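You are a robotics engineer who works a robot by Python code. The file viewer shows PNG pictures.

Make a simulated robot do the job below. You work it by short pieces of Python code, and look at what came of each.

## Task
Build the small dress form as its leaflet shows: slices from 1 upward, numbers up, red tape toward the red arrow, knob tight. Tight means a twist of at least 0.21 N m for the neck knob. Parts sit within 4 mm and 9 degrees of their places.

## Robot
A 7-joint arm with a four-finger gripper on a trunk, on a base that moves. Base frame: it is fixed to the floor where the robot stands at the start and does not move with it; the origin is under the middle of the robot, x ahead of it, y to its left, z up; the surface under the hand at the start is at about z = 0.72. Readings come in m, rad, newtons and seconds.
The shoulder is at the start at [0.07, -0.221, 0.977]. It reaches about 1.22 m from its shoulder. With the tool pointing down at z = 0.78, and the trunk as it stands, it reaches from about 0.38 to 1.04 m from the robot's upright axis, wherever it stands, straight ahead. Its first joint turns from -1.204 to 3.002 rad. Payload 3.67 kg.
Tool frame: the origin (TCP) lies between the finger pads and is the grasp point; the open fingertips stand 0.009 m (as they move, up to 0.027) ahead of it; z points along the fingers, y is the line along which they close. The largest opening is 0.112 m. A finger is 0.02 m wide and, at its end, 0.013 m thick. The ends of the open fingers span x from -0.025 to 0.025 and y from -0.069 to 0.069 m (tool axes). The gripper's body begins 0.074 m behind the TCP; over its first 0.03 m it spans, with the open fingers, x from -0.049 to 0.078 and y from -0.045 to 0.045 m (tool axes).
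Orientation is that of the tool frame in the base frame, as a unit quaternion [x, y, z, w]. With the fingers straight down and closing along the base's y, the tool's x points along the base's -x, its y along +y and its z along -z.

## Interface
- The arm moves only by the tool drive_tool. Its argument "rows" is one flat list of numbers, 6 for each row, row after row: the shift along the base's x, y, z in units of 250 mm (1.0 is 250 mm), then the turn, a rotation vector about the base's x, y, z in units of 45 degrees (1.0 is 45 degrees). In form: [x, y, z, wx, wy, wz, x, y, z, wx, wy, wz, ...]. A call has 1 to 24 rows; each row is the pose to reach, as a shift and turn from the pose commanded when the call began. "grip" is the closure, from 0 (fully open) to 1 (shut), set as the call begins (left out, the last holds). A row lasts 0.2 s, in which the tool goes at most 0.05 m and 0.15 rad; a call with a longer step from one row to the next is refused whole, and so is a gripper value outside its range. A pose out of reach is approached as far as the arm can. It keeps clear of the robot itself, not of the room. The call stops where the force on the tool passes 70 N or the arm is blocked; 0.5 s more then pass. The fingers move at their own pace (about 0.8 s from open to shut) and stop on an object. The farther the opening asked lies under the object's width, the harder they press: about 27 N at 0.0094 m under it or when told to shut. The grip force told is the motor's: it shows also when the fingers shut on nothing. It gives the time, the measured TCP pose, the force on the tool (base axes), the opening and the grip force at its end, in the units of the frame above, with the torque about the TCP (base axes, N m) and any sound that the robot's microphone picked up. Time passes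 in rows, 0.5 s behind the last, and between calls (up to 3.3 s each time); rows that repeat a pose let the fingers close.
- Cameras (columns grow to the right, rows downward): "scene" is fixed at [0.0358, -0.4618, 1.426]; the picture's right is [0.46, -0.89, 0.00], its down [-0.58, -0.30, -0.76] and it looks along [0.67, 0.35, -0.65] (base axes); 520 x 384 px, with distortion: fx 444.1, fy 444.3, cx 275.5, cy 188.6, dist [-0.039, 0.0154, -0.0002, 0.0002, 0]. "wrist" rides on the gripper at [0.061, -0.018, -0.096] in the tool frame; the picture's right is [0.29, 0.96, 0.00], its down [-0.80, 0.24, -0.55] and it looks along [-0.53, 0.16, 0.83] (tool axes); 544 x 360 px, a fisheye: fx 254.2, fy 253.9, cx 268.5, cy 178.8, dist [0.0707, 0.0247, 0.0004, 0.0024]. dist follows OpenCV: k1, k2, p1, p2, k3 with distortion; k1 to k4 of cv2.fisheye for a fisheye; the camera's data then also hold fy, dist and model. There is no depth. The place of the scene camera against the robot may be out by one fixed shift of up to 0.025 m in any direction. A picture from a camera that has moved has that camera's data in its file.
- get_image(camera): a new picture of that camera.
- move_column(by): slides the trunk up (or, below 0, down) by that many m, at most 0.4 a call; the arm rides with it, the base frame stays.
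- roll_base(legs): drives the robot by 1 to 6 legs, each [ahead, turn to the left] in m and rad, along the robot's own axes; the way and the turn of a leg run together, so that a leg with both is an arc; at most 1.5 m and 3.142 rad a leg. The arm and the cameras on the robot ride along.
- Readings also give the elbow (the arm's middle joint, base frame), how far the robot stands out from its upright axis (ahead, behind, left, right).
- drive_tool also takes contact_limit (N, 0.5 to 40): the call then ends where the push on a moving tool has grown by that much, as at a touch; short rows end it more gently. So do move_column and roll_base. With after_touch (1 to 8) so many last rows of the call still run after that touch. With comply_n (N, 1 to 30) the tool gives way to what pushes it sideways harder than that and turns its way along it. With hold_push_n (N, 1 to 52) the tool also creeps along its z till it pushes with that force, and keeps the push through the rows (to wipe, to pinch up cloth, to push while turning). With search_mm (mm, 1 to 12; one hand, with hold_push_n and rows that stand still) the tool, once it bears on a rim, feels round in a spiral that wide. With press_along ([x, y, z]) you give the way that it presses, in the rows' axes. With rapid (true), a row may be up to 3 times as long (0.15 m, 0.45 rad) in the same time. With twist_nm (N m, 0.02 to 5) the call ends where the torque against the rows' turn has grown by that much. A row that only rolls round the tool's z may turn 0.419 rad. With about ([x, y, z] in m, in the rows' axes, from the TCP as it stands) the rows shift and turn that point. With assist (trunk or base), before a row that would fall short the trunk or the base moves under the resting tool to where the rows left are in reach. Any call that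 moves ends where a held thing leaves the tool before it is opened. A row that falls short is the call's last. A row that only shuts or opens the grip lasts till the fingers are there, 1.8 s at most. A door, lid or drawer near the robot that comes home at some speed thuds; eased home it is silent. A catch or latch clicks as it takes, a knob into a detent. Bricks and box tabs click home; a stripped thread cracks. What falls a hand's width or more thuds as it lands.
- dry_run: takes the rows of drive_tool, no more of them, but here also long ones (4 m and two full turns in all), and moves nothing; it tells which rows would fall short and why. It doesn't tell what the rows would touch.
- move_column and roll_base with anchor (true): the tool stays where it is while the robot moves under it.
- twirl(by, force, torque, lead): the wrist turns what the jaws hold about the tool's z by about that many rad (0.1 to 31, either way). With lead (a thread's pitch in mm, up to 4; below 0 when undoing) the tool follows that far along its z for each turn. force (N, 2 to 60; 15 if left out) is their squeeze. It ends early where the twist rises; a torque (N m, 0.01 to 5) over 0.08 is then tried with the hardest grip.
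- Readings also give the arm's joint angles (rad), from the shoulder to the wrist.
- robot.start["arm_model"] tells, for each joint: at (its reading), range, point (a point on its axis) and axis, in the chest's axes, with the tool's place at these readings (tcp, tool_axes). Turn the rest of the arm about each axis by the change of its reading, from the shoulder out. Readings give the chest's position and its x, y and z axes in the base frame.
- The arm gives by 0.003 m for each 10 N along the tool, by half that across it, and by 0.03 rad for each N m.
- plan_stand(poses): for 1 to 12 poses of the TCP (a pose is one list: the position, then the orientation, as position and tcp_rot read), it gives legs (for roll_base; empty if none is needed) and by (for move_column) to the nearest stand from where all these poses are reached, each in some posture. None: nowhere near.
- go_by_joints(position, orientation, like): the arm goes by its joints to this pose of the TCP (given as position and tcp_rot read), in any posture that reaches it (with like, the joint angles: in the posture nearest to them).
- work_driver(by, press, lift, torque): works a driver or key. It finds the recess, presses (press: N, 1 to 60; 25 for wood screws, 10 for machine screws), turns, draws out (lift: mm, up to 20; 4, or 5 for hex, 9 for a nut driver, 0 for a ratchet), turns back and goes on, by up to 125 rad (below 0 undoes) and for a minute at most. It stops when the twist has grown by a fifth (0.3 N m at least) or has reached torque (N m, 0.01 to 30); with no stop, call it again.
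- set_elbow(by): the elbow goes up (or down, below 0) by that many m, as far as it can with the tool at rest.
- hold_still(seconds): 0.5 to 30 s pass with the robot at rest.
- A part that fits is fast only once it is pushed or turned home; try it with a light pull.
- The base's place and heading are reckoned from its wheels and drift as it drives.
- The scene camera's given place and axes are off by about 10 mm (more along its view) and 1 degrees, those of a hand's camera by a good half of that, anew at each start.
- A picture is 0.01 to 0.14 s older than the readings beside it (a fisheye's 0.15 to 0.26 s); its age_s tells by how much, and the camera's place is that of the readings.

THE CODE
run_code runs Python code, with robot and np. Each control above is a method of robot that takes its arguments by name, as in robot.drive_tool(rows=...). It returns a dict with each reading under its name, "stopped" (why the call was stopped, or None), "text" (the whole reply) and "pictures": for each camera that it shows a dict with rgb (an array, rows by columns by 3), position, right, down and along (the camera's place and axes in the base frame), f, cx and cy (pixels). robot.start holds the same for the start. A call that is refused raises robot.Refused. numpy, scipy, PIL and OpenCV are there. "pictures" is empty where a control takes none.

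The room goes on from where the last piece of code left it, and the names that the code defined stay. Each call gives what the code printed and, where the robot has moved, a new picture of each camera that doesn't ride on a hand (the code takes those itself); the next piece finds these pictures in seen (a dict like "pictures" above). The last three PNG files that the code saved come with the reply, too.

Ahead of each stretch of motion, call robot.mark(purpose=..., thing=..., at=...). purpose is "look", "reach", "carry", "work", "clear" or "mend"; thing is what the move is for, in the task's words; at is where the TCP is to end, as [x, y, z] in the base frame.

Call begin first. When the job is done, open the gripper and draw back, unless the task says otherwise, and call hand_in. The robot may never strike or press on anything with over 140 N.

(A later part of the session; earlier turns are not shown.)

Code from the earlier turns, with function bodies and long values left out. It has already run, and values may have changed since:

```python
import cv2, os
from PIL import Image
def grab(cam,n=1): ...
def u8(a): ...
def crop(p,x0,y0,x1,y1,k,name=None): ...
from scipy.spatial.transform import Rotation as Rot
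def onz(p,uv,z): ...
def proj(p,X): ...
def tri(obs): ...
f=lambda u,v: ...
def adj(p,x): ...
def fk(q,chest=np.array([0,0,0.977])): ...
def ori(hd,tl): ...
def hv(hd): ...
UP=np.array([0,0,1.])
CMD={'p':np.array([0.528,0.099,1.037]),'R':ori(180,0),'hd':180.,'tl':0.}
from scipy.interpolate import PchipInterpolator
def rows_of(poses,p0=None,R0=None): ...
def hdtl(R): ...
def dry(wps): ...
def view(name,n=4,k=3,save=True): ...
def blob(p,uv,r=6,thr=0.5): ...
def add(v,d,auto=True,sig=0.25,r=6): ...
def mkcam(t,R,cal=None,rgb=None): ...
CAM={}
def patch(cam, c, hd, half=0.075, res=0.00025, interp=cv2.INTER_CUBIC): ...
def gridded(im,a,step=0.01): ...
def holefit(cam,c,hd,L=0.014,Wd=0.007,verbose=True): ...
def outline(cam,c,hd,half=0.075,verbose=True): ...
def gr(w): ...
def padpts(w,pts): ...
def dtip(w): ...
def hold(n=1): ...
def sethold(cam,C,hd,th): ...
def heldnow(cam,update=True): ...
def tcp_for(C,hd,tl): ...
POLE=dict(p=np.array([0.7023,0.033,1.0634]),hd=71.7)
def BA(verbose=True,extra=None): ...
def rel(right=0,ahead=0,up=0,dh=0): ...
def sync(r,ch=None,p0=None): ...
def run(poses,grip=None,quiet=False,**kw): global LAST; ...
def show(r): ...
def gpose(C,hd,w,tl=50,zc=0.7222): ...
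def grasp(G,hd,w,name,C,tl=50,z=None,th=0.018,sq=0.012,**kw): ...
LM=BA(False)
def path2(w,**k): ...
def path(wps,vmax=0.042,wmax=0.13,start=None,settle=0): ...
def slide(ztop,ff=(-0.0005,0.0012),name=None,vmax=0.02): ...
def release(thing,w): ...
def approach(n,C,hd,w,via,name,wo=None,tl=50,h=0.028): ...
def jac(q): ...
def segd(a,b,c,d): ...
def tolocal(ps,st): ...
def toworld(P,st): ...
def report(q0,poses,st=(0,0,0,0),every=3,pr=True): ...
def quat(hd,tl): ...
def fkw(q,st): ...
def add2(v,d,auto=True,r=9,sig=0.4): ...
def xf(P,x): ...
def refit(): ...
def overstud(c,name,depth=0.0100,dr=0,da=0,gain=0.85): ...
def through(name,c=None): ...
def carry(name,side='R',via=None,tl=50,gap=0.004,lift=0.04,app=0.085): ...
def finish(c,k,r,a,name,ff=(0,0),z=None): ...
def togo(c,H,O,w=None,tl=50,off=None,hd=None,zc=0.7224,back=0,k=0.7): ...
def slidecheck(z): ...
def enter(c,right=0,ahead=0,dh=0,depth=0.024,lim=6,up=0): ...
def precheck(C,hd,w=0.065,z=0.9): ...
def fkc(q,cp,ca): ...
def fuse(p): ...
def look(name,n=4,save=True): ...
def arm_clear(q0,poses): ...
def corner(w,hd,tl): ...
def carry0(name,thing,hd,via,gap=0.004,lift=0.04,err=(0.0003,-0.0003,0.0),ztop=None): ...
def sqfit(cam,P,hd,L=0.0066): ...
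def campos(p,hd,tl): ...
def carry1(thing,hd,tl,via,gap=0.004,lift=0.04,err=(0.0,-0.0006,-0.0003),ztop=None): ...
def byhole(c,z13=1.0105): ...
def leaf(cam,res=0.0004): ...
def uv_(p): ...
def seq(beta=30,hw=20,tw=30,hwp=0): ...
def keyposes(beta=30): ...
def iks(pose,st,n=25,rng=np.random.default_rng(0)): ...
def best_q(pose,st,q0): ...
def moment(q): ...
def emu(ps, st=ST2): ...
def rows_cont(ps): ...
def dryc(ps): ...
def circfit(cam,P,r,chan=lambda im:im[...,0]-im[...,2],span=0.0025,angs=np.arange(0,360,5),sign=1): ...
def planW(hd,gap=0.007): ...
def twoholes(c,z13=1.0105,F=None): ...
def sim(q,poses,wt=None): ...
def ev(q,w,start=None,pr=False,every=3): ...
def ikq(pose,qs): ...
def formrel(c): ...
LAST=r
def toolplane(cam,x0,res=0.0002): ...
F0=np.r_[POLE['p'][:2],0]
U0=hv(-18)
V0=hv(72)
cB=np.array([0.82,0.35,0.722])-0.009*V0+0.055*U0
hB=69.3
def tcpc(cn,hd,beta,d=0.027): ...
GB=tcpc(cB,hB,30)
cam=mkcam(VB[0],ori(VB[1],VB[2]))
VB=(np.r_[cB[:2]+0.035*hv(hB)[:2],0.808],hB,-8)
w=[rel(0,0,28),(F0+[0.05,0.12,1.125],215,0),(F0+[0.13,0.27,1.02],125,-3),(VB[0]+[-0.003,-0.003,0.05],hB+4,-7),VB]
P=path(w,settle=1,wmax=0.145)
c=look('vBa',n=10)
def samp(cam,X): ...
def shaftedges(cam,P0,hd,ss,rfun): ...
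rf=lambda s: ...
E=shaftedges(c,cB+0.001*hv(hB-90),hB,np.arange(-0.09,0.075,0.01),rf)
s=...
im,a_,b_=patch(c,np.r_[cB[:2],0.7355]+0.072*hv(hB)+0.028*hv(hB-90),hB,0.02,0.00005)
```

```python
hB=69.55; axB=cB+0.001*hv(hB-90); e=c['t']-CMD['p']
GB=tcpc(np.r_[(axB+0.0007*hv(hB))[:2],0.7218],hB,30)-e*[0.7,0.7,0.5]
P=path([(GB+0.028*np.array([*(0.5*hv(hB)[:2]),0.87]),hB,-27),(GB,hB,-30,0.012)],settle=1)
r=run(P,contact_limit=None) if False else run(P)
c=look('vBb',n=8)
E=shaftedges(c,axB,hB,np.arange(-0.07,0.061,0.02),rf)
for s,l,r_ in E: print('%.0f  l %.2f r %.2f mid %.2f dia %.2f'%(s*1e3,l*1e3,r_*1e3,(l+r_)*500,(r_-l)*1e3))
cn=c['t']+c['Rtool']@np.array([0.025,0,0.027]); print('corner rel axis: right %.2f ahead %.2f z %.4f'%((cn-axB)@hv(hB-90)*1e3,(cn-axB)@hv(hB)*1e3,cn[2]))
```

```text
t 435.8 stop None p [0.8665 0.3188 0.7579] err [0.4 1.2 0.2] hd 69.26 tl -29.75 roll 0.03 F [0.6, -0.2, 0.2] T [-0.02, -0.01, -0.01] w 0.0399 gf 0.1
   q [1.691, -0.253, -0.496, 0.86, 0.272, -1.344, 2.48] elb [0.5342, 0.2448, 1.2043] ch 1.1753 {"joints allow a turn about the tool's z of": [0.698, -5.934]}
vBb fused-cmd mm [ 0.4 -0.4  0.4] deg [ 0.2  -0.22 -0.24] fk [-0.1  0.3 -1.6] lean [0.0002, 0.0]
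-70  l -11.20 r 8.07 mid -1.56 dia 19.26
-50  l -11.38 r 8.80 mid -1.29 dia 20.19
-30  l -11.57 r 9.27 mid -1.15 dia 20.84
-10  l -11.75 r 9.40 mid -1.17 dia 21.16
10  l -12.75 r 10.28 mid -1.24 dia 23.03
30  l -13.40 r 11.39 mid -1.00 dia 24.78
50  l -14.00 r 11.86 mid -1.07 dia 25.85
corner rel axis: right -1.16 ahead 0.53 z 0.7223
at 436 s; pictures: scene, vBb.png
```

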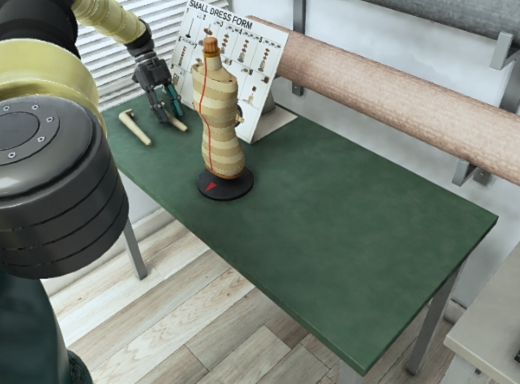

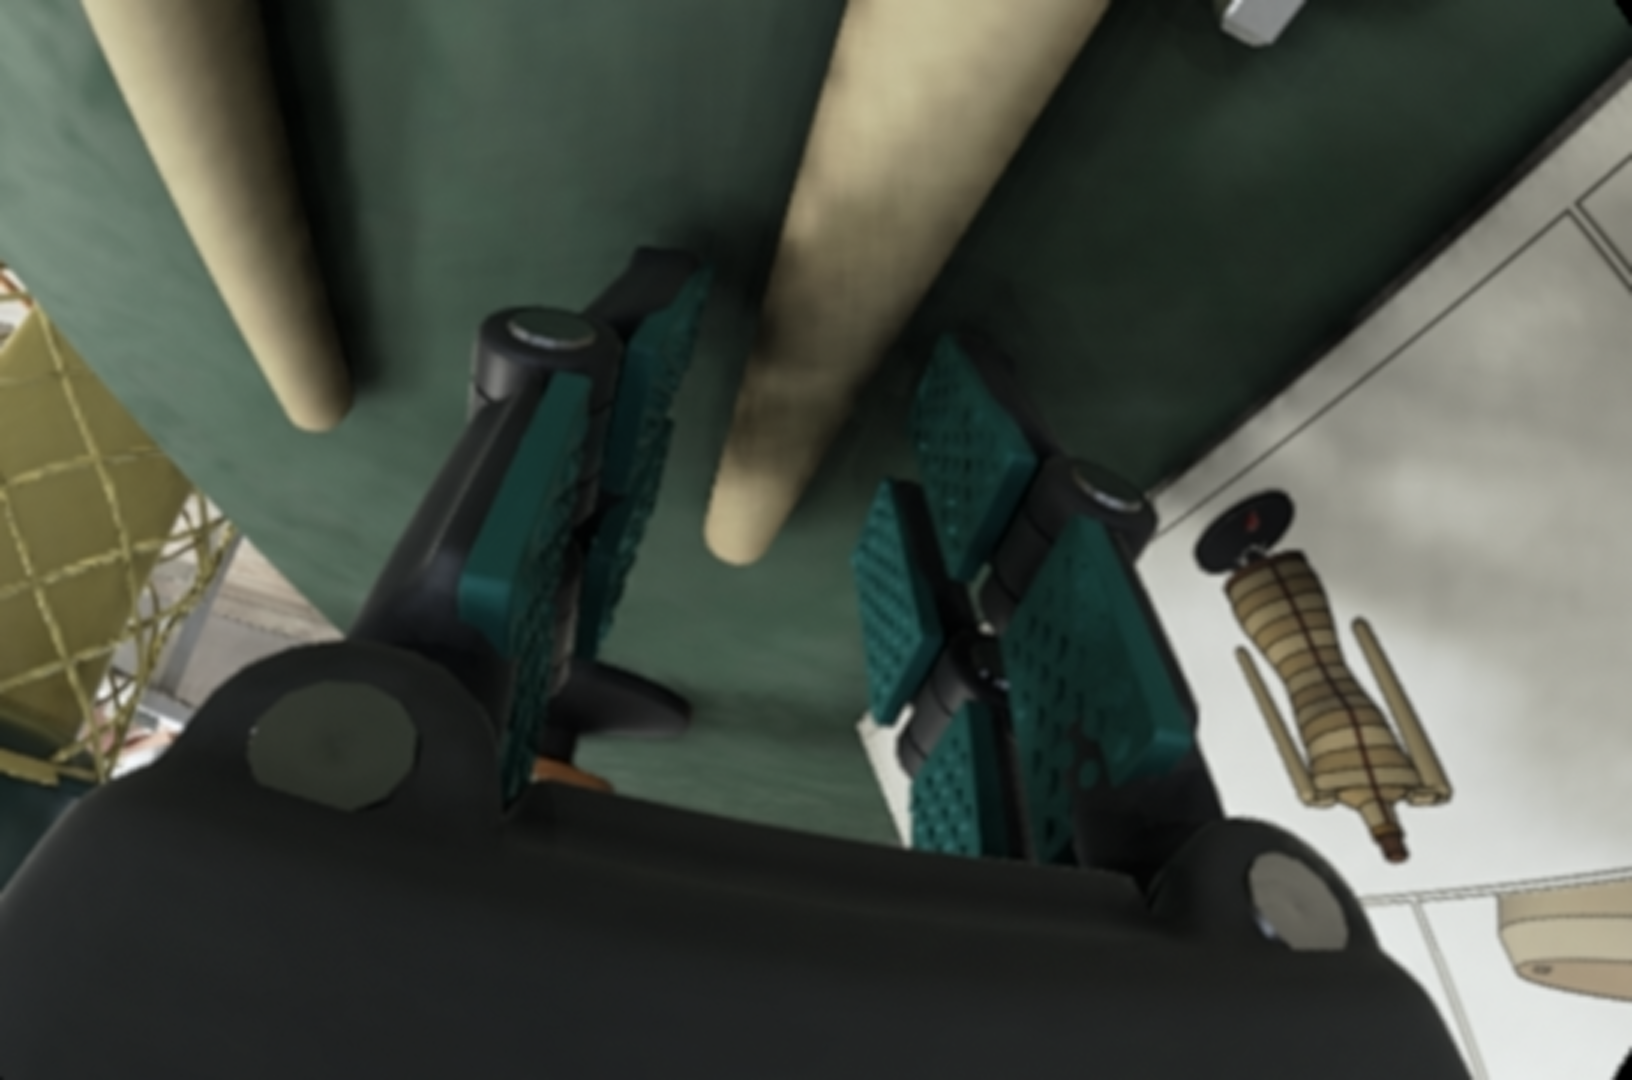

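```python
run(hold(1),grip=gr(0.010)); c=look('vBc',n=10)
E=shaftedges(c,axB,hB,np.arange(-0.07,0.061,0.02),rf)
for s,l,r_ in E: print('%.0f  l %.2f r %.2f mid %.2f dia %.2f'%(s*1e3,l*1e3,r_*1e3,(l+r_)*500,(r_-l)*1e3))
a=crop(CAM['vBb'],395,0,445,30,16); b=crop(c,395,0,445,30,16); Image.fromarray(u8(np.hstack([a,b])*1.2)).save('cmp.png')
ims=[]
for nm in ('vBa','vBb','vBc'):
    im,a_,b_=patch(CAM[nm],np.r_[axB[:2],0.7355]+0.068*hv(hB)+0.026*hv(hB-90),hB,0.0125,0.00005); ims.append(gridded(im*1.2,a_,0.0025))
Image.fromarray(np.hstack(ims)).save('plan.png')
```

```text
t 436.6 stop None p [0.8666 0.3171 0.7594] err [ 0.5 -0.5  1.7] hd 69.26 tl -29.75 roll 0.03 F [0.7, -0.4, -0.2] T [-0.03, 0.0, 0.0] w 0.0209 gf 26.2
   q [1.693, -0.253, -0.496, 0.864, 0.272, -1.342, 2.48] elb [0.5342, 0.251, 1.2063] ch 1.1753 {'mean force': [-0.11, 0.04, -0.22], "joints allow a turn about the tool's z of": [0.698, -5.934]}
vBc fused-cmd mm [ 0.8 -1.2  1. ] deg [ 0.22 -0.22 -0.25] fk [ 0.2  0.7 -1.4] lean [0.0002, 0.0]
-70  l -10.89 r 9.03 mid -0.93 dia 19.92
-50  l -10.46 r 10.22 mid -0.12 dia 20.69
-30  l -10.41 r 10.64 mid 0.11 dia 21.06
-10  l -10.70 r 10.48 mid -0.11 dia 21.19
10  l -12.27 r 11.64 mid -0.31 dia 23.91
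30  l -12.84 r 12.21 mid -0.32 dia 25.05
50  l -13.29 r 12.87 mid -0.21 dia 26.16
at 437 s; pictures: scene, vBc.png, cmp.png, plan.png
```

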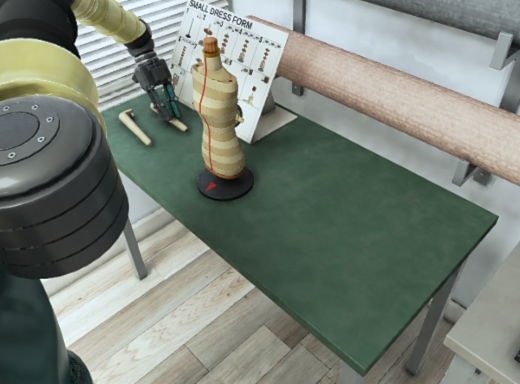

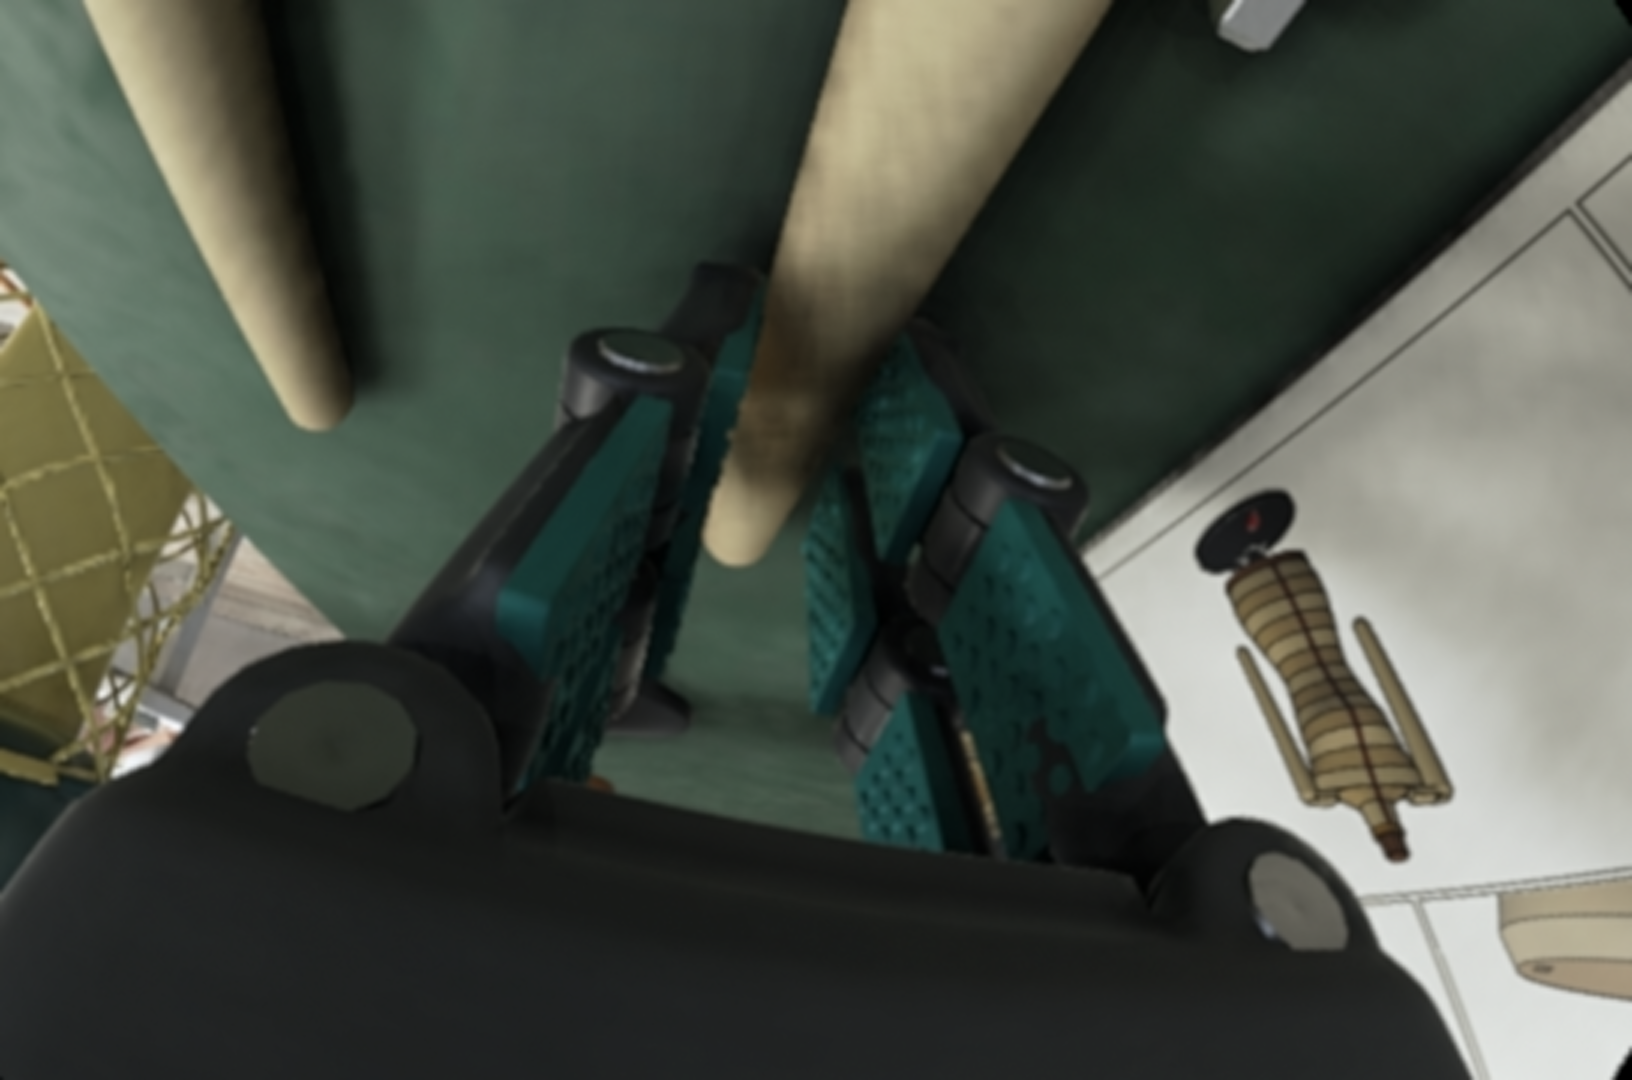

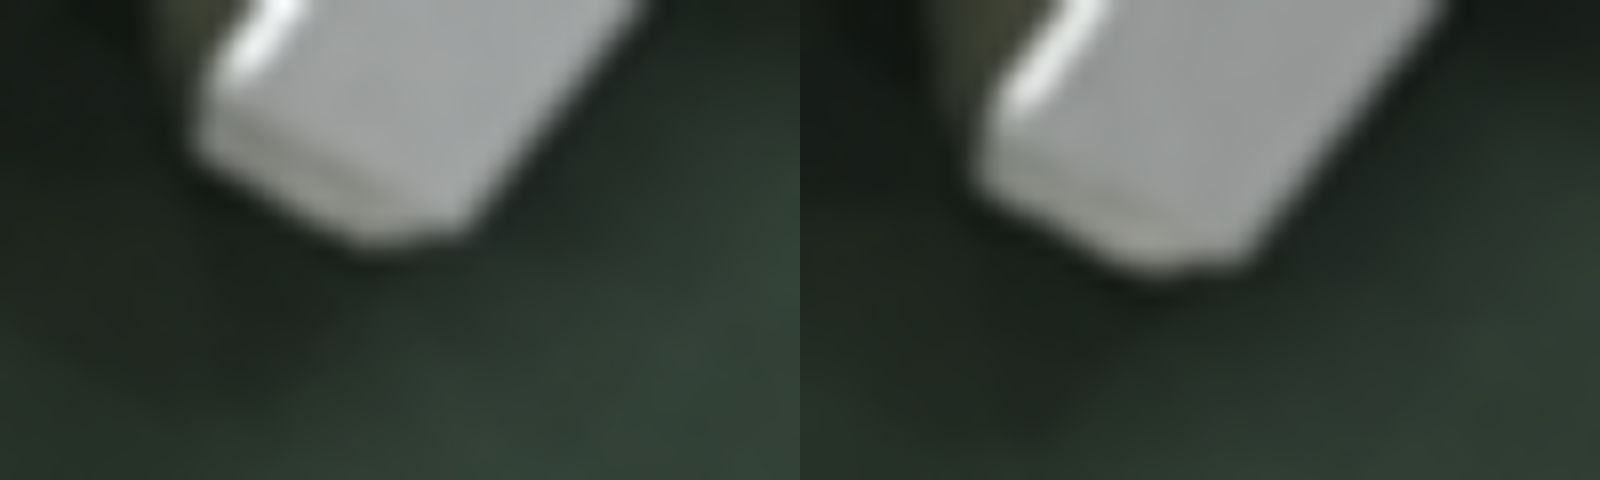

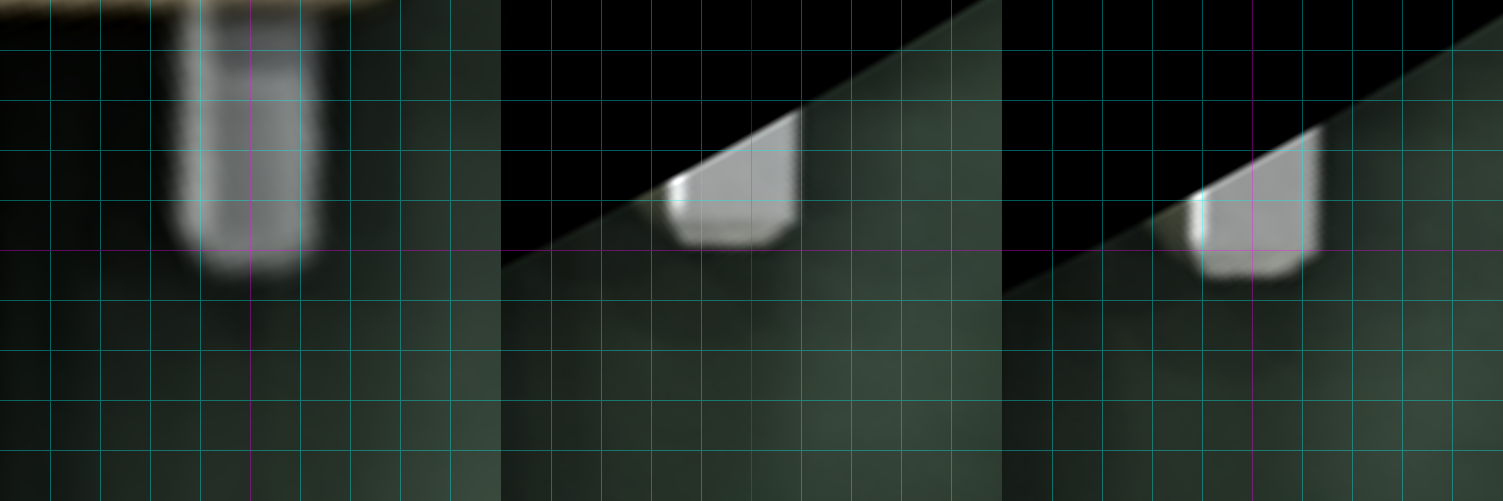

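```python
def setarm(cam,tip,hd,pitch=1.45,roll=0):
    et=np.cos(np.radians(pitch))*hv(hd)+np.sin(np.radians(pitch))*UP; eb=hv(hd-90); eu=np.cross(eb,et)
    M=np.array([eb,et,eu]).T@Rot.from_euler('y',roll,degrees=True).as_matrix()
    ARM.update(tip=cam['Rtool'].T@(tip-cam['t']),M=cam['Rtool'].T@M); print(ARM)
ARM={}
tipB=np.r_[axB[:2],0.7323]+0.0661*hv(hB)+0.02625*hv(hB-90); setarm(c,tipB,hB+0.1)
def armpose(tip,side,tilt=0,hdF=None):
    hdF=POLE['hd'] if hdF is None else hdF
    eb=hv(hdF) if side=='R' else -hv(hdF); et=UP; eu=np.cross(eb,et); M=np.array([eb,et,eu]).T
    M=M@Rot.from_euler('z',-tilt,degrees=True).as_matrix()   # lower end swings outward
    R=M@ARM['M'].T; return np.array(tip)-R@ARM['tip'],R
def holeof(side): return np.r_[POLE['p'][:2],1.0105]+(0.0513 if side=='L' else -0.0513)*hv(POLE['hd'])
p,R=armpose(holeof('R'),'R'); print(p,hdtl(R),R[:,1]); p2,R2=armpose(holeof('R'),'R',1.2); print((p2-p)@hv(POLE['hd']))
# clearance model
gx=np.array([[x,y,z] for x in(-0.049,0,0.04) for y in(-0.045,0,0.045) for z in(-0.074,-0.11,-0.15)]+[[0.08,y,z] for y in(-0.035,0.005) for z in(-0.08,-0.12)]+[[x,y,z] for x in(-0.025,0.025) for y in(-0.035,0.035) for z in(-0.06,-0.02)]+[[x,y,0.027] for x in(-0.025,0.025) for y in(-0.025,0.025)]+[[x,y,z] for x in(-0.05,0.05) for y in(-0.05,0.05) for z in(-0.2,-0.26)])
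dr=Rot.from_euler('z',-0.45,degrees=True); lBR,lTR,lBL=[dr.apply(LM[k]) for k in('lBR','lTR','lBL')]
def dleaf(X):
    ex=lBL-lBR; ey=lTR-lBR; d=X-lBR; a=np.clip(d@ex/(ex@ex),0,1); b=np.clip(d@ey/(ey@ey),0,1); return np.linalg.norm(d-a[:,None]*ex-b[:,None]*ey,axis=1)
def dform(X,arms=''):
    d=X-F0; u=d@hv(POLE['hd']-90); v=d@hv(POLE['hd']); z=d[:,2]
    a=np.hypot(np.maximum(np.hypot(u,np.maximum(abs(v)-0.022,0))-0.043,0),np.maximum(z-1.015,0)); b=np.hypot(np.maximum(np.hypot(u,v)-0.02,0),np.maximum(z-1.083,0)); o=np.minimum(a,b)
    for s in arms: o=np.minimum(o,np.hypot(np.hypot(u,v-(0.078 if s=='L' else -0.078)),np.maximum(z-1.02,0))-0.013)
    return o
def clear(P,held=True,arms='',pr=True):
    out=[]
    for p,hd,tl in P:
        R=ori(hd,tl); X=p+gx@R.T; row=[dform(X,arms).min(),dleaf(X).min(),X[:,2].min()-0.72]
        if held:
            A=ARM['tip']+np.array([[-0.0265,s,0] for s in np.linspace(0.015,-0.15,12)]+[[0,0.012,0]])@ARM['M'].T; A=p+A@R.T
            row+=[dform(A,arms).min()-0.013,dleaf(A).min()-0.013,A[:,2].min()-0.73]
        out.append(row)
        if pr: print(np.round(p,3),'%.0f %.0f'%(hd,tl),np.round(row,3))
    print('min',np.round(np.min(out,0),3))
Uf=hv(POLE['hd']-90); Vf=hv(POLE['hd'])
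hR,tR=hdtl(R); LK=p-0.030*Vf+[0,0,0.06]
w=[(CMD['p']+[0,0,0.035],CMD['hd'],-30,0.03),(F0+0.065*Uf+0.26*Vf+[0,0,0.96],82,-14),(F0+0.10*Uf+0.09*Vf+[0,0,1.09],115,25),(F0+0.09*Uf-0.075*Vf+[0,0,1.07],150,54),(LK,hR,tR)]
P=path(w,wmax=0.14,settle=1); clear(P); q=ev(np.array(LAST['joint angles']),w+[(p,hR,tR)]); dryc(w+[(p,hR,tR)])
```

```text
{'tip': array([ 0.078 ,  0.0265, -0.014 ]), 'M': array([[ 0.0064,  0.8556, -0.5176],
       [ 1.    , -0.0061,  0.0024],
       [-0.0011, -0.5176, -0.8556]])}
[ 0.7057 -0.054   0.9367] (np.float64(162.86333568163116), np.float64(58.82763961484161)) [ 0.2946  0.9556 -0.0061]
-0.0015399354199761915
[0.866 0.318 0.773] 70 -30 [0.229 0.058 0.017 0.181 0.044 0.013]
[0.866 0.317 0.806] 70 -30 [0.229 0.072 0.05  0.18  0.061 0.046]
[0.861 0.31  0.847] 71 -28 [0.22  0.094 0.091 0.174 0.086 0.084]
[0.854 0.297 0.885] 74 -24 [0.205 0.117 0.131 0.162 0.114 0.118]
[0.847 0.28  0.923] 78 -20 [0.187 0.139 0.169 0.149 0.134 0.15 ]
[0.84  0.26  0.958] 82 -14 [0.164 0.157 0.206 0.135 0.145 0.179]
[0.836 0.236 0.991] 87 -8 [0.14  0.167 0.241 0.122 0.151 0.206]
[0.834 0.209 1.02 ] 91 -2 [0.122 0.174 0.273 0.111 0.155 0.228]
[0.832 0.182 1.045] 96 4 [0.104 0.179 0.296 0.1   0.158 0.248]
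[0.83  0.155 1.065] 102 10 [0.089 0.183 0.314 0.091 0.159 0.263]
[0.828 0.128 1.08 ] 107 16 [0.079 0.185 0.327 0.083 0.161 0.275]
[0.825 0.1   1.089] 112 22 [0.072 0.185 0.334 0.073 0.161 0.281]
[0.821 0.072 1.09 ] 118 28 [0.066 0.184 0.334 0.063 0.16  0.28 ]
[0.815 0.043 1.089] 123 33 [0.059 0.176 0.332 0.052 0.162 0.278]
[0.808 0.012 1.087] 129 39 [0.044 0.171 0.33  0.045 0.17  0.275]
[ 0.798 -0.018  1.083] 135 44 [0.046 0.172 0.327 0.04  0.184 0.272]
[ 0.786 -0.045  1.079] 141 49 [0.058 0.175 0.322 0.032 0.202 0.269]
[ 0.771 -0.065  1.072] 148 53 [0.054 0.182 0.316 0.027 0.224 0.264]
[ 0.746 -0.076  1.053] 155 56 [0.036 0.183 0.297 0.022 0.246 0.245]
[ 0.719 -0.081  1.022] 160 58 [0.017 0.17  0.266 0.023 0.262 0.215]
[ 0.702 -0.083  1.003] 162 59 [0.016 0.162 0.248 0.027 0.27  0.197]
[ 0.697 -0.083  0.997] 163 59 [0.019 0.161 0.241 0.029 0.273 0.191]
[ 0.697 -0.083  0.997] 163 59 [0.019 0.161 0.241 0.029 0.273 0.191]
min [0.016 0.058 0.017 0.022 0.044 0.013]
   n 24 [ 2.39  0.82 -0.06  1.71 -0.08 -1.46  0.56] fore 0.225 err 0.000 marg 0.10 mom -4.25 maxstep 0.15
every row is in reach
at 437 s; pictures: scene
```

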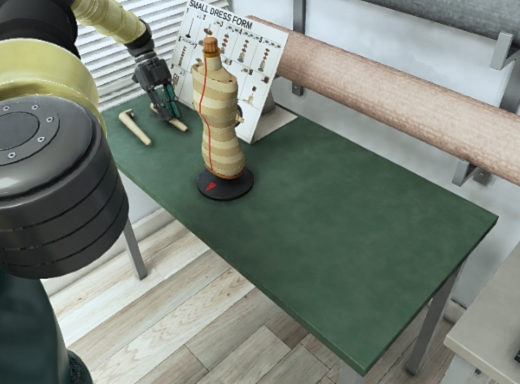

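```python
LK=p-0.034*Vf+0.004*Uf+[0,0,0.055]; cam=mkcam(LK,ori(hR,tR)); print(proj(cam,holeof('R')),proj(cam,holeof('L')),proj(cam,F0+[0,0,1.07]))
w=[(CMD['p']+[0,0,0.035],CMD['hd'],-30,0.03),(F0+0.07*Uf+0.26*Vf+[0,0,0.96],82,-14),(F0+0.115*Uf+0.09*Vf+[0,0,1.085],115,25),(F0+0.10*Uf-0.09*Vf+[0,0,1.06],150,54),(LK+0.012*Uf-0.004*Vf+[0,0,0.012],hR,tR,0.03),(LK,hR,tR,0.012)]
P=path(w,wmax=0.14,settle=1); clear(P,pr=False); print(len(P)); dryc(w)
robot.mark(purpose='carry',thing='far arm',at=[float(v) for v in p-[0,0,0.014]])
run(P); c=look('vBd',n=10)
s=grab('scene',6); crop(s,170,0,290,160,6,'sc.png')
Image.fromarray(gridded(*patch(c,np.r_[F0[:2],1.0105],POLE['hd']+90,0.08,0.00016)[:2])).save('plan.png')
```

```text
[[393.0887 126.2619]] [[502.5885 175.2451]] [[550.2912  95.1971]]
min [0.022 0.058 0.017 0.033 0.044 0.013]
25
every row is in reach
t 442.4 stop None p [ 0.7015 -0.0873  0.9929] err [1.9 0.3 1.2] hd 162.74 tl 59.16 roll 0.12 F [0.5, 0.2, 0.3] T [-0.02, 0.01, 0.0] w 0.0209 gf 27.1
   q [2.569, 0.927, -0.087, 1.745, -0.176, -1.545, 0.686] elb [0.5885, -0.3645, 1.4142] ch 1.1745 {"joints allow a turn about the tool's z of": [3.491, -4.189]}
vBd fused-cmd mm [ 0.4 -0.4 -0.1] deg [ 0.21  0.26 -0.16] fk [1.1 1.4 1.7] lean [0.0005, -0.0005]
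at 442 s; pictures: scene, vBd.png, sc.png, plan.png
```

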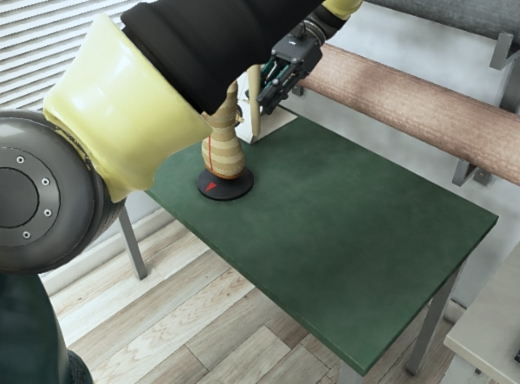

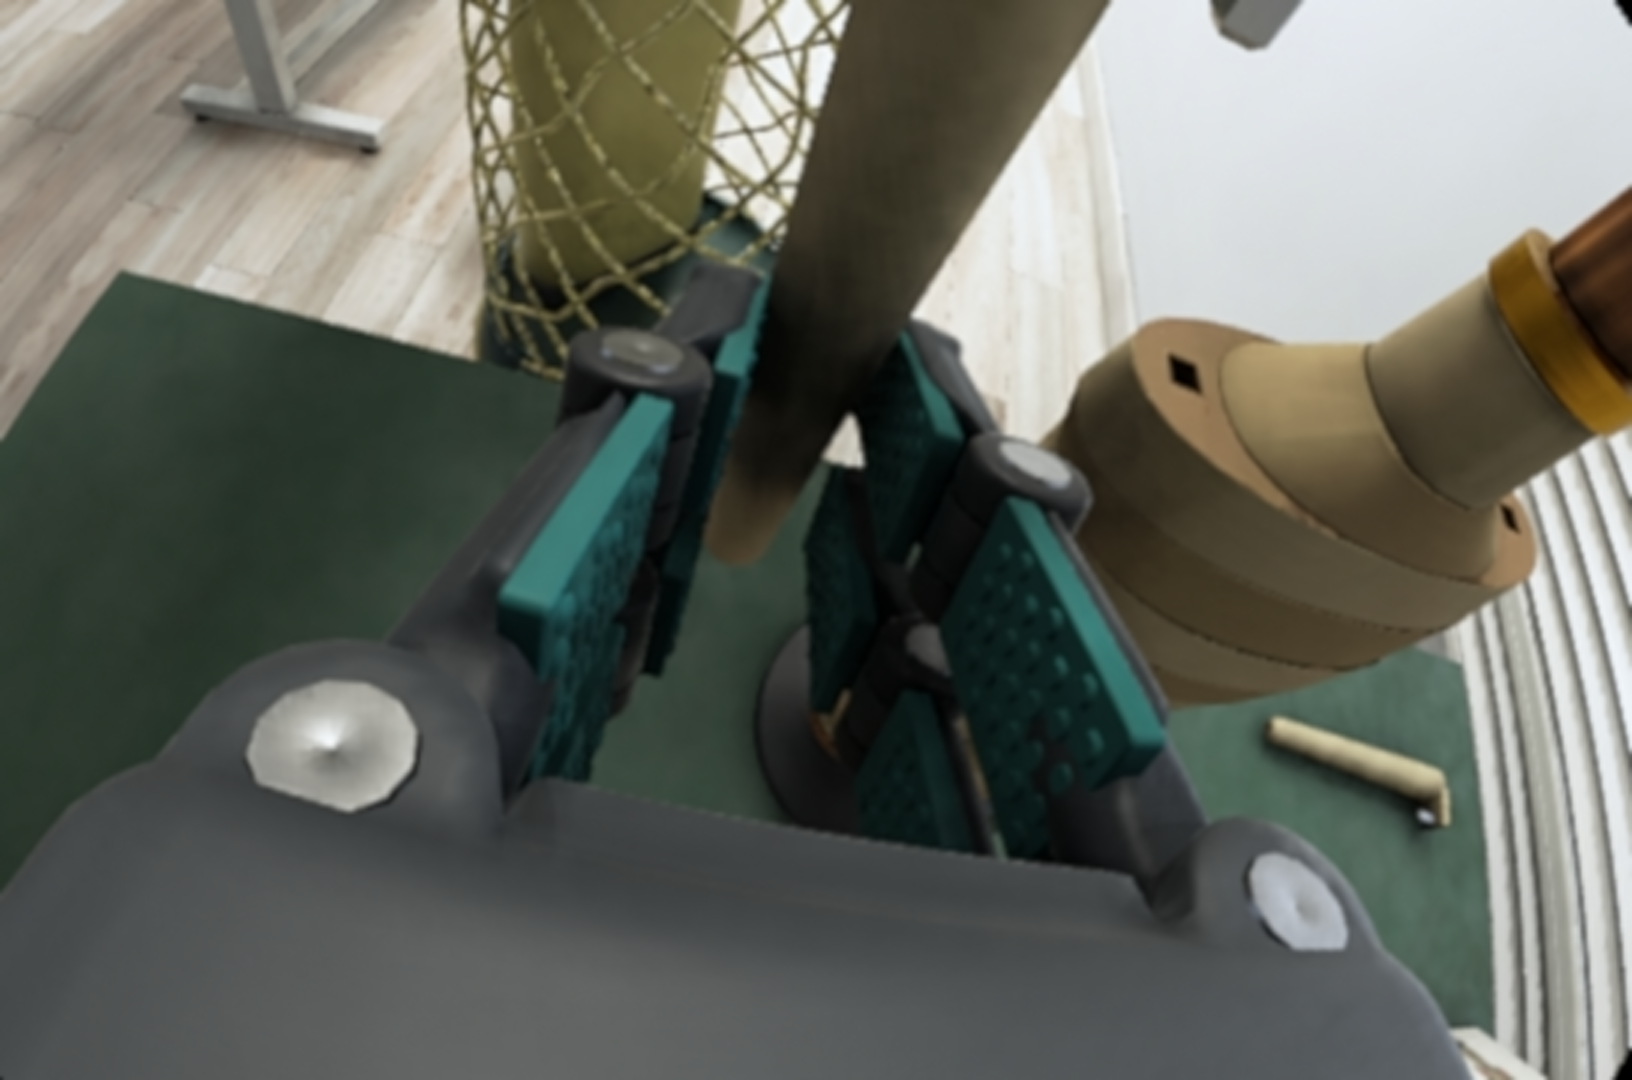

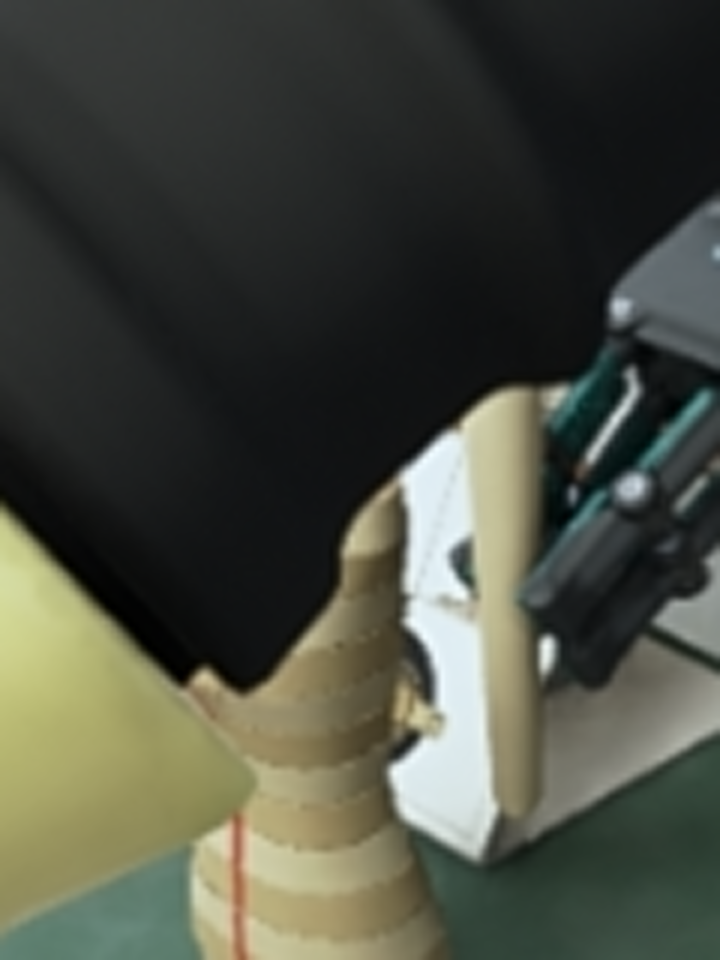

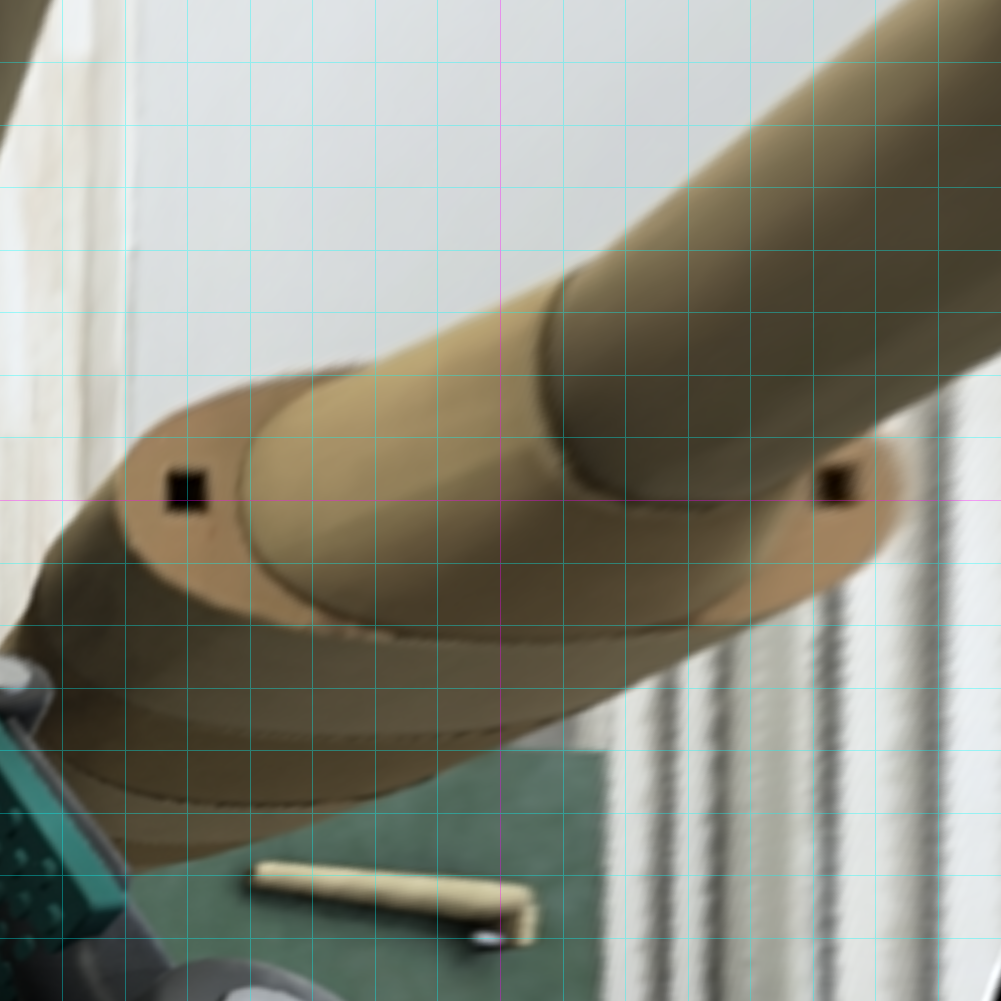

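```python
def locate(c,guess=(0.0017,-0.0018)):
    out=[]
    for z in (1.0105,1.0125):
        C=np.r_[F0[:2],z]+guess[0]*Vf+guess[1]*Uf
        X=[sqfit(c,C+s*0.0513*Vf,POLE['hd']) for s in (-1,1)]; d=X[1][0]-X[0][0]
        print(z,[np.round(x[0],4) for x in X],[np.round(x[1:],2) for x in X],'dist %.2f hd %.2f'%(np.linalg.norm(d)*1e3,np.degrees(np.arctan2(d[1],d[0])))); out.append((np.linalg.norm(d),X))
    k=(0.1026-out[0][0])/(out[1][0]-out[0][0]); Y=[out[0][1][i][0]*(1-k)+out[1][1][i][0]*k for i in (0,1)]; print('solved',Y,'cam',c['position']); return Y,out
Y,o=locate(c)
print('tip now',c['t']+c['Rtool']@ARM['tip'],'prior hole',holeof('R'),'vKg hole',[0.6872,-0.0197])
print((c['Rtool']@ARM['M']).T)
a=crop(CAM['vBc'],395,0,445,30,16); b=crop(c,395,0,445,30,16); Image.fromarray(u8(np.hstack([a,b]))).save('cmp.png')
```

```text
1.0105 [array([ 0.6855, -0.0184,  1.0105]), array([0.715 , 0.0811, 1.0105])] [array([73.03,  6.26,  6.38]), array([73.81,  5.72,  5.93])] dist 103.76 hd 73.44
1.0125 [array([ 0.687 , -0.0208,  1.0125]), array([0.7159, 0.0762, 1.0125])] [array([73.03,  6.11,  6.22]), array([73.75,  5.59,  5.79])] dist 101.21 hd 73.44
solved [array([ 0.6862, -0.0195,  1.0114]), array([0.7154, 0.0788, 1.0114])] cam [ 0.7491 -0.1186  1.0918]
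tip now [ 0.6811 -0.0546  1.0658] prior hole [ 0.6865 -0.0199  1.0105] vKg hole [0.6872, -0.0197]
[[ 0.2951  0.9554  0.0083]
 [ 0.0027 -0.0095  1.    ]
 [ 0.9555 -0.2951 -0.0054]]
at 442 s; pictures: cmp.png
```

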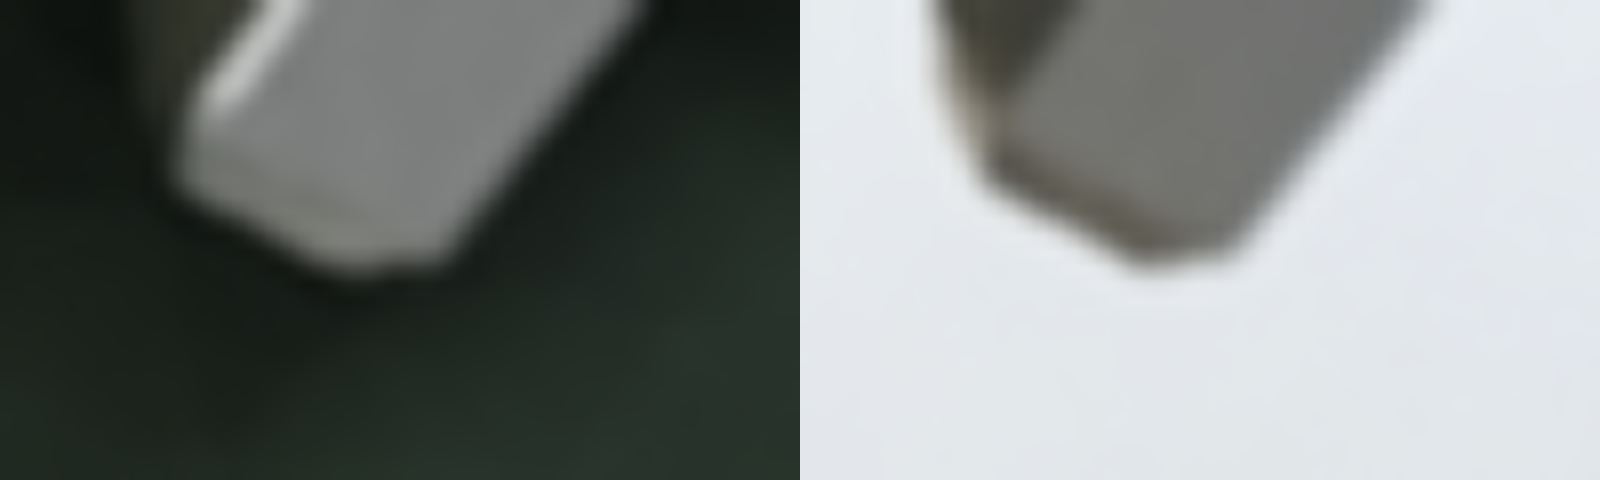

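```python
from scipy.spatial.transform import Slerp
def runR(ps,grip=None,**kw):
    global LAST
    rows=[]
    for p,R in ps: rows+=list((p-CMD['p'])/0.25)+list(Rot.from_matrix(R@CMD['R'].T).as_rotvec()/(np.pi/4))
    a=dict(rows=[float(v) for v in rows],**kw)
    if grip is not None: a['grip']=float(grip)
    p0,R0=CMD['p'].copy(),CMD['R'].copy(); r=robot.drive_tool(**a); LAST=r; p,R=ps[-1]
    if r['stopped']:
        A=np.array([p0]+[x[0] for x in ps]); s=np.linspace(0,len(ps),2000); B=np.array([np.interp(s,np.arange(len(A)),A[:,k]) for k in range(3)]).T
        i=np.argmin(np.linalg.norm(B-np.array(r['position']),axis=1)); p=B[i]; R=Slerp(np.arange(len(A)),Rot.from_matrix([R0]+[x[1] for x in ps]))(s[i]).as_matrix()
    hd,tl=hdtl(R); hd+=360*round((CMD['hd']-hd)/360); CMD.update(p=np.array(p),R=R,hd=hd,tl=tl); show(r); return r
def tippath(wps,steps,settle=1):
    # wps: (tip,R) ; steps: row length per leg
    t0=CMD['p']+CMD['R']@ARM['tip']; T=np.array([t0]+[w[0] for w in wps]); Rs=Rot.from_matrix([CMD['R']]+[w[1] for w in wps])
    u=np.r_[0,np.cumsum(np.maximum(np.linalg.norm(np.diff(T,axis=0),axis=1)/np.array(steps),0.3))]; n=max(int(np.ceil(u[-1])),1); uu=np.linspace(0,u[-1],n+1)[1:]
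    TT=PchipInterpolator(u,T,axis=0)(uu); RR=Slerp(u,Rs)(np.minimum(uu,u[-1])).as_matrix(); out=[(t-R@ARM['tip'],R) for t,R in zip(TT,RR)]
    return out+[out[-1]]*settle
def comp(c,k=0.7):
    dt=(c['t']+c['Rtool']@ARM['tip'])-(CMD['p']+CMD['R']@ARM['tip']); dR=Rot.from_rotvec(-k*Rot.from_matrix(c['Rtool']@CMD['R'].T).as_rotvec()).as_matrix(); return -k*dt,dR
POLE['hd']=73.3; Uf=hv(POLE['hd']-90); Vf=hv(POLE['hd'])
HR=np.array([0.6864,-0.0196,1.0112]); dt,dR=comp(c); print(dt)
R1=dR@armpose(HR,'R',1.0)[1]; out=-Vf
P=tippath([(HR+dt+0.025*out+[0,0,0.025],R1),(HR+dt+0.012*out+[0,0,0.008],R1),(HR+dt+0.003*out+[0,0,0.0048],R1),(HR+dt+[0,0,0.004],R1)],[0.014,0.010,0.005,0.002])
print(len(P)); r=runR(P,contact_limit=3); c=look('vBe',n=12)
def pegview(c,Hh,side):
    tip=c['t']+c['Rtool']@ARM['tip']; M=c['Rtool']@ARM['M']; hd=POLE['hd']+(90 if side=='R' else -90)
    im,a_,b_=patch(c,Hh,hd,0.0125,0.00005); g=gridded(255*np.clip(im/np.percentile(im,95)/1.1,0,1)**0.8,a_,0.0025)
    o=np.array([(tip-Hh)@hv(hd-90),(tip-Hh)@hv(hd)])/0.00005
    cv2.rectangle(g,(int(250+o[0]-60),int(250-o[1]-60)),(int(250+o[0]+60),int(250-o[1]+60)),(255,255,0),1)
    z=u8(crop(c,375,0,475,70,10)).copy()
    for dx in (-1,1):
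        for dz in (-1,1):
            for rr,up_ in ((0.003,0.001),(0.002,0)):
                u,v=proj(c,tip+M@np.array([dx*rr,up_,dz*rr]))[0]; cv2.circle(z,(int((u-375)*10+4.5),int(v*10+4.5)),2,(255,255,0),-1)
    Image.fromarray(np.hstack([cv2.resize(g,(700,700)),z])).save('peg.png')
    print('tip',tip,'tip rel hole: inward %.2f ahead %.2f up %.2f'%((tip-Hh)@hv(hd-90)*1e3,(tip-Hh)@hv(hd)*1e3,(tip-Hh)[2]*1e3),'lean in/ahead deg',np.round(np.degrees([M[:,1]@hv(hd-90),M[:,1]@hv(hd)]),2))
    X=sqfit(c,Hh,POLE['hd']); d=(X[0]-tip)*1e3; print('seen hole',X,'rel tip: inward %.2f ahead %.2f'%(d@hv(hd-90),d@hv(hd))); return X[0]
pegview(c,HR,'R'); s=grab('scene',6); crop(s,170,0,290,160,6,'sc.png')
```

```text
[-0.0006  0.0004 -0.0001]
9
t 445.7 stop None p [ 0.7067 -0.056   0.9418] err [ 1.6 -1.5 -0.1] hd 163.39 tl 58.63 roll -1.42 F [0.5, -0.6, -0.1] T [-0.02, 0.02, 0.01] w 0.0209 gf 26.9
   q [2.403, 0.892, 0.009, 1.709, -0.164, -1.482, 0.674] elb [0.622, -0.3282, 1.3928] ch 1.175 {"joints allow a turn about the tool's z of": [3.491, -4.189]}
vBe fused-cmd mm [ 0.7 -2.1 -0.2] deg [ 0.07 -0.02  0.08] fk [2.  1.2 0.7] lean [0.0007, -0.0005]
tip [ 0.6865 -0.0213  1.0149] tip rel hole: inward -1.65 ahead -0.56 up 3.74 lean in/ahead deg [1.01 0.21]
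seen hole (array([ 0.6895, -0.0218,  1.0112]), np.float64(74.1050936726186), np.float64(6.081854973377561), np.float64(6.520533329674964)) rel tip: inward 0.43 ahead -3.04
at 446 s; pictures: scene, vBe.png, peg.png, sc.png
```

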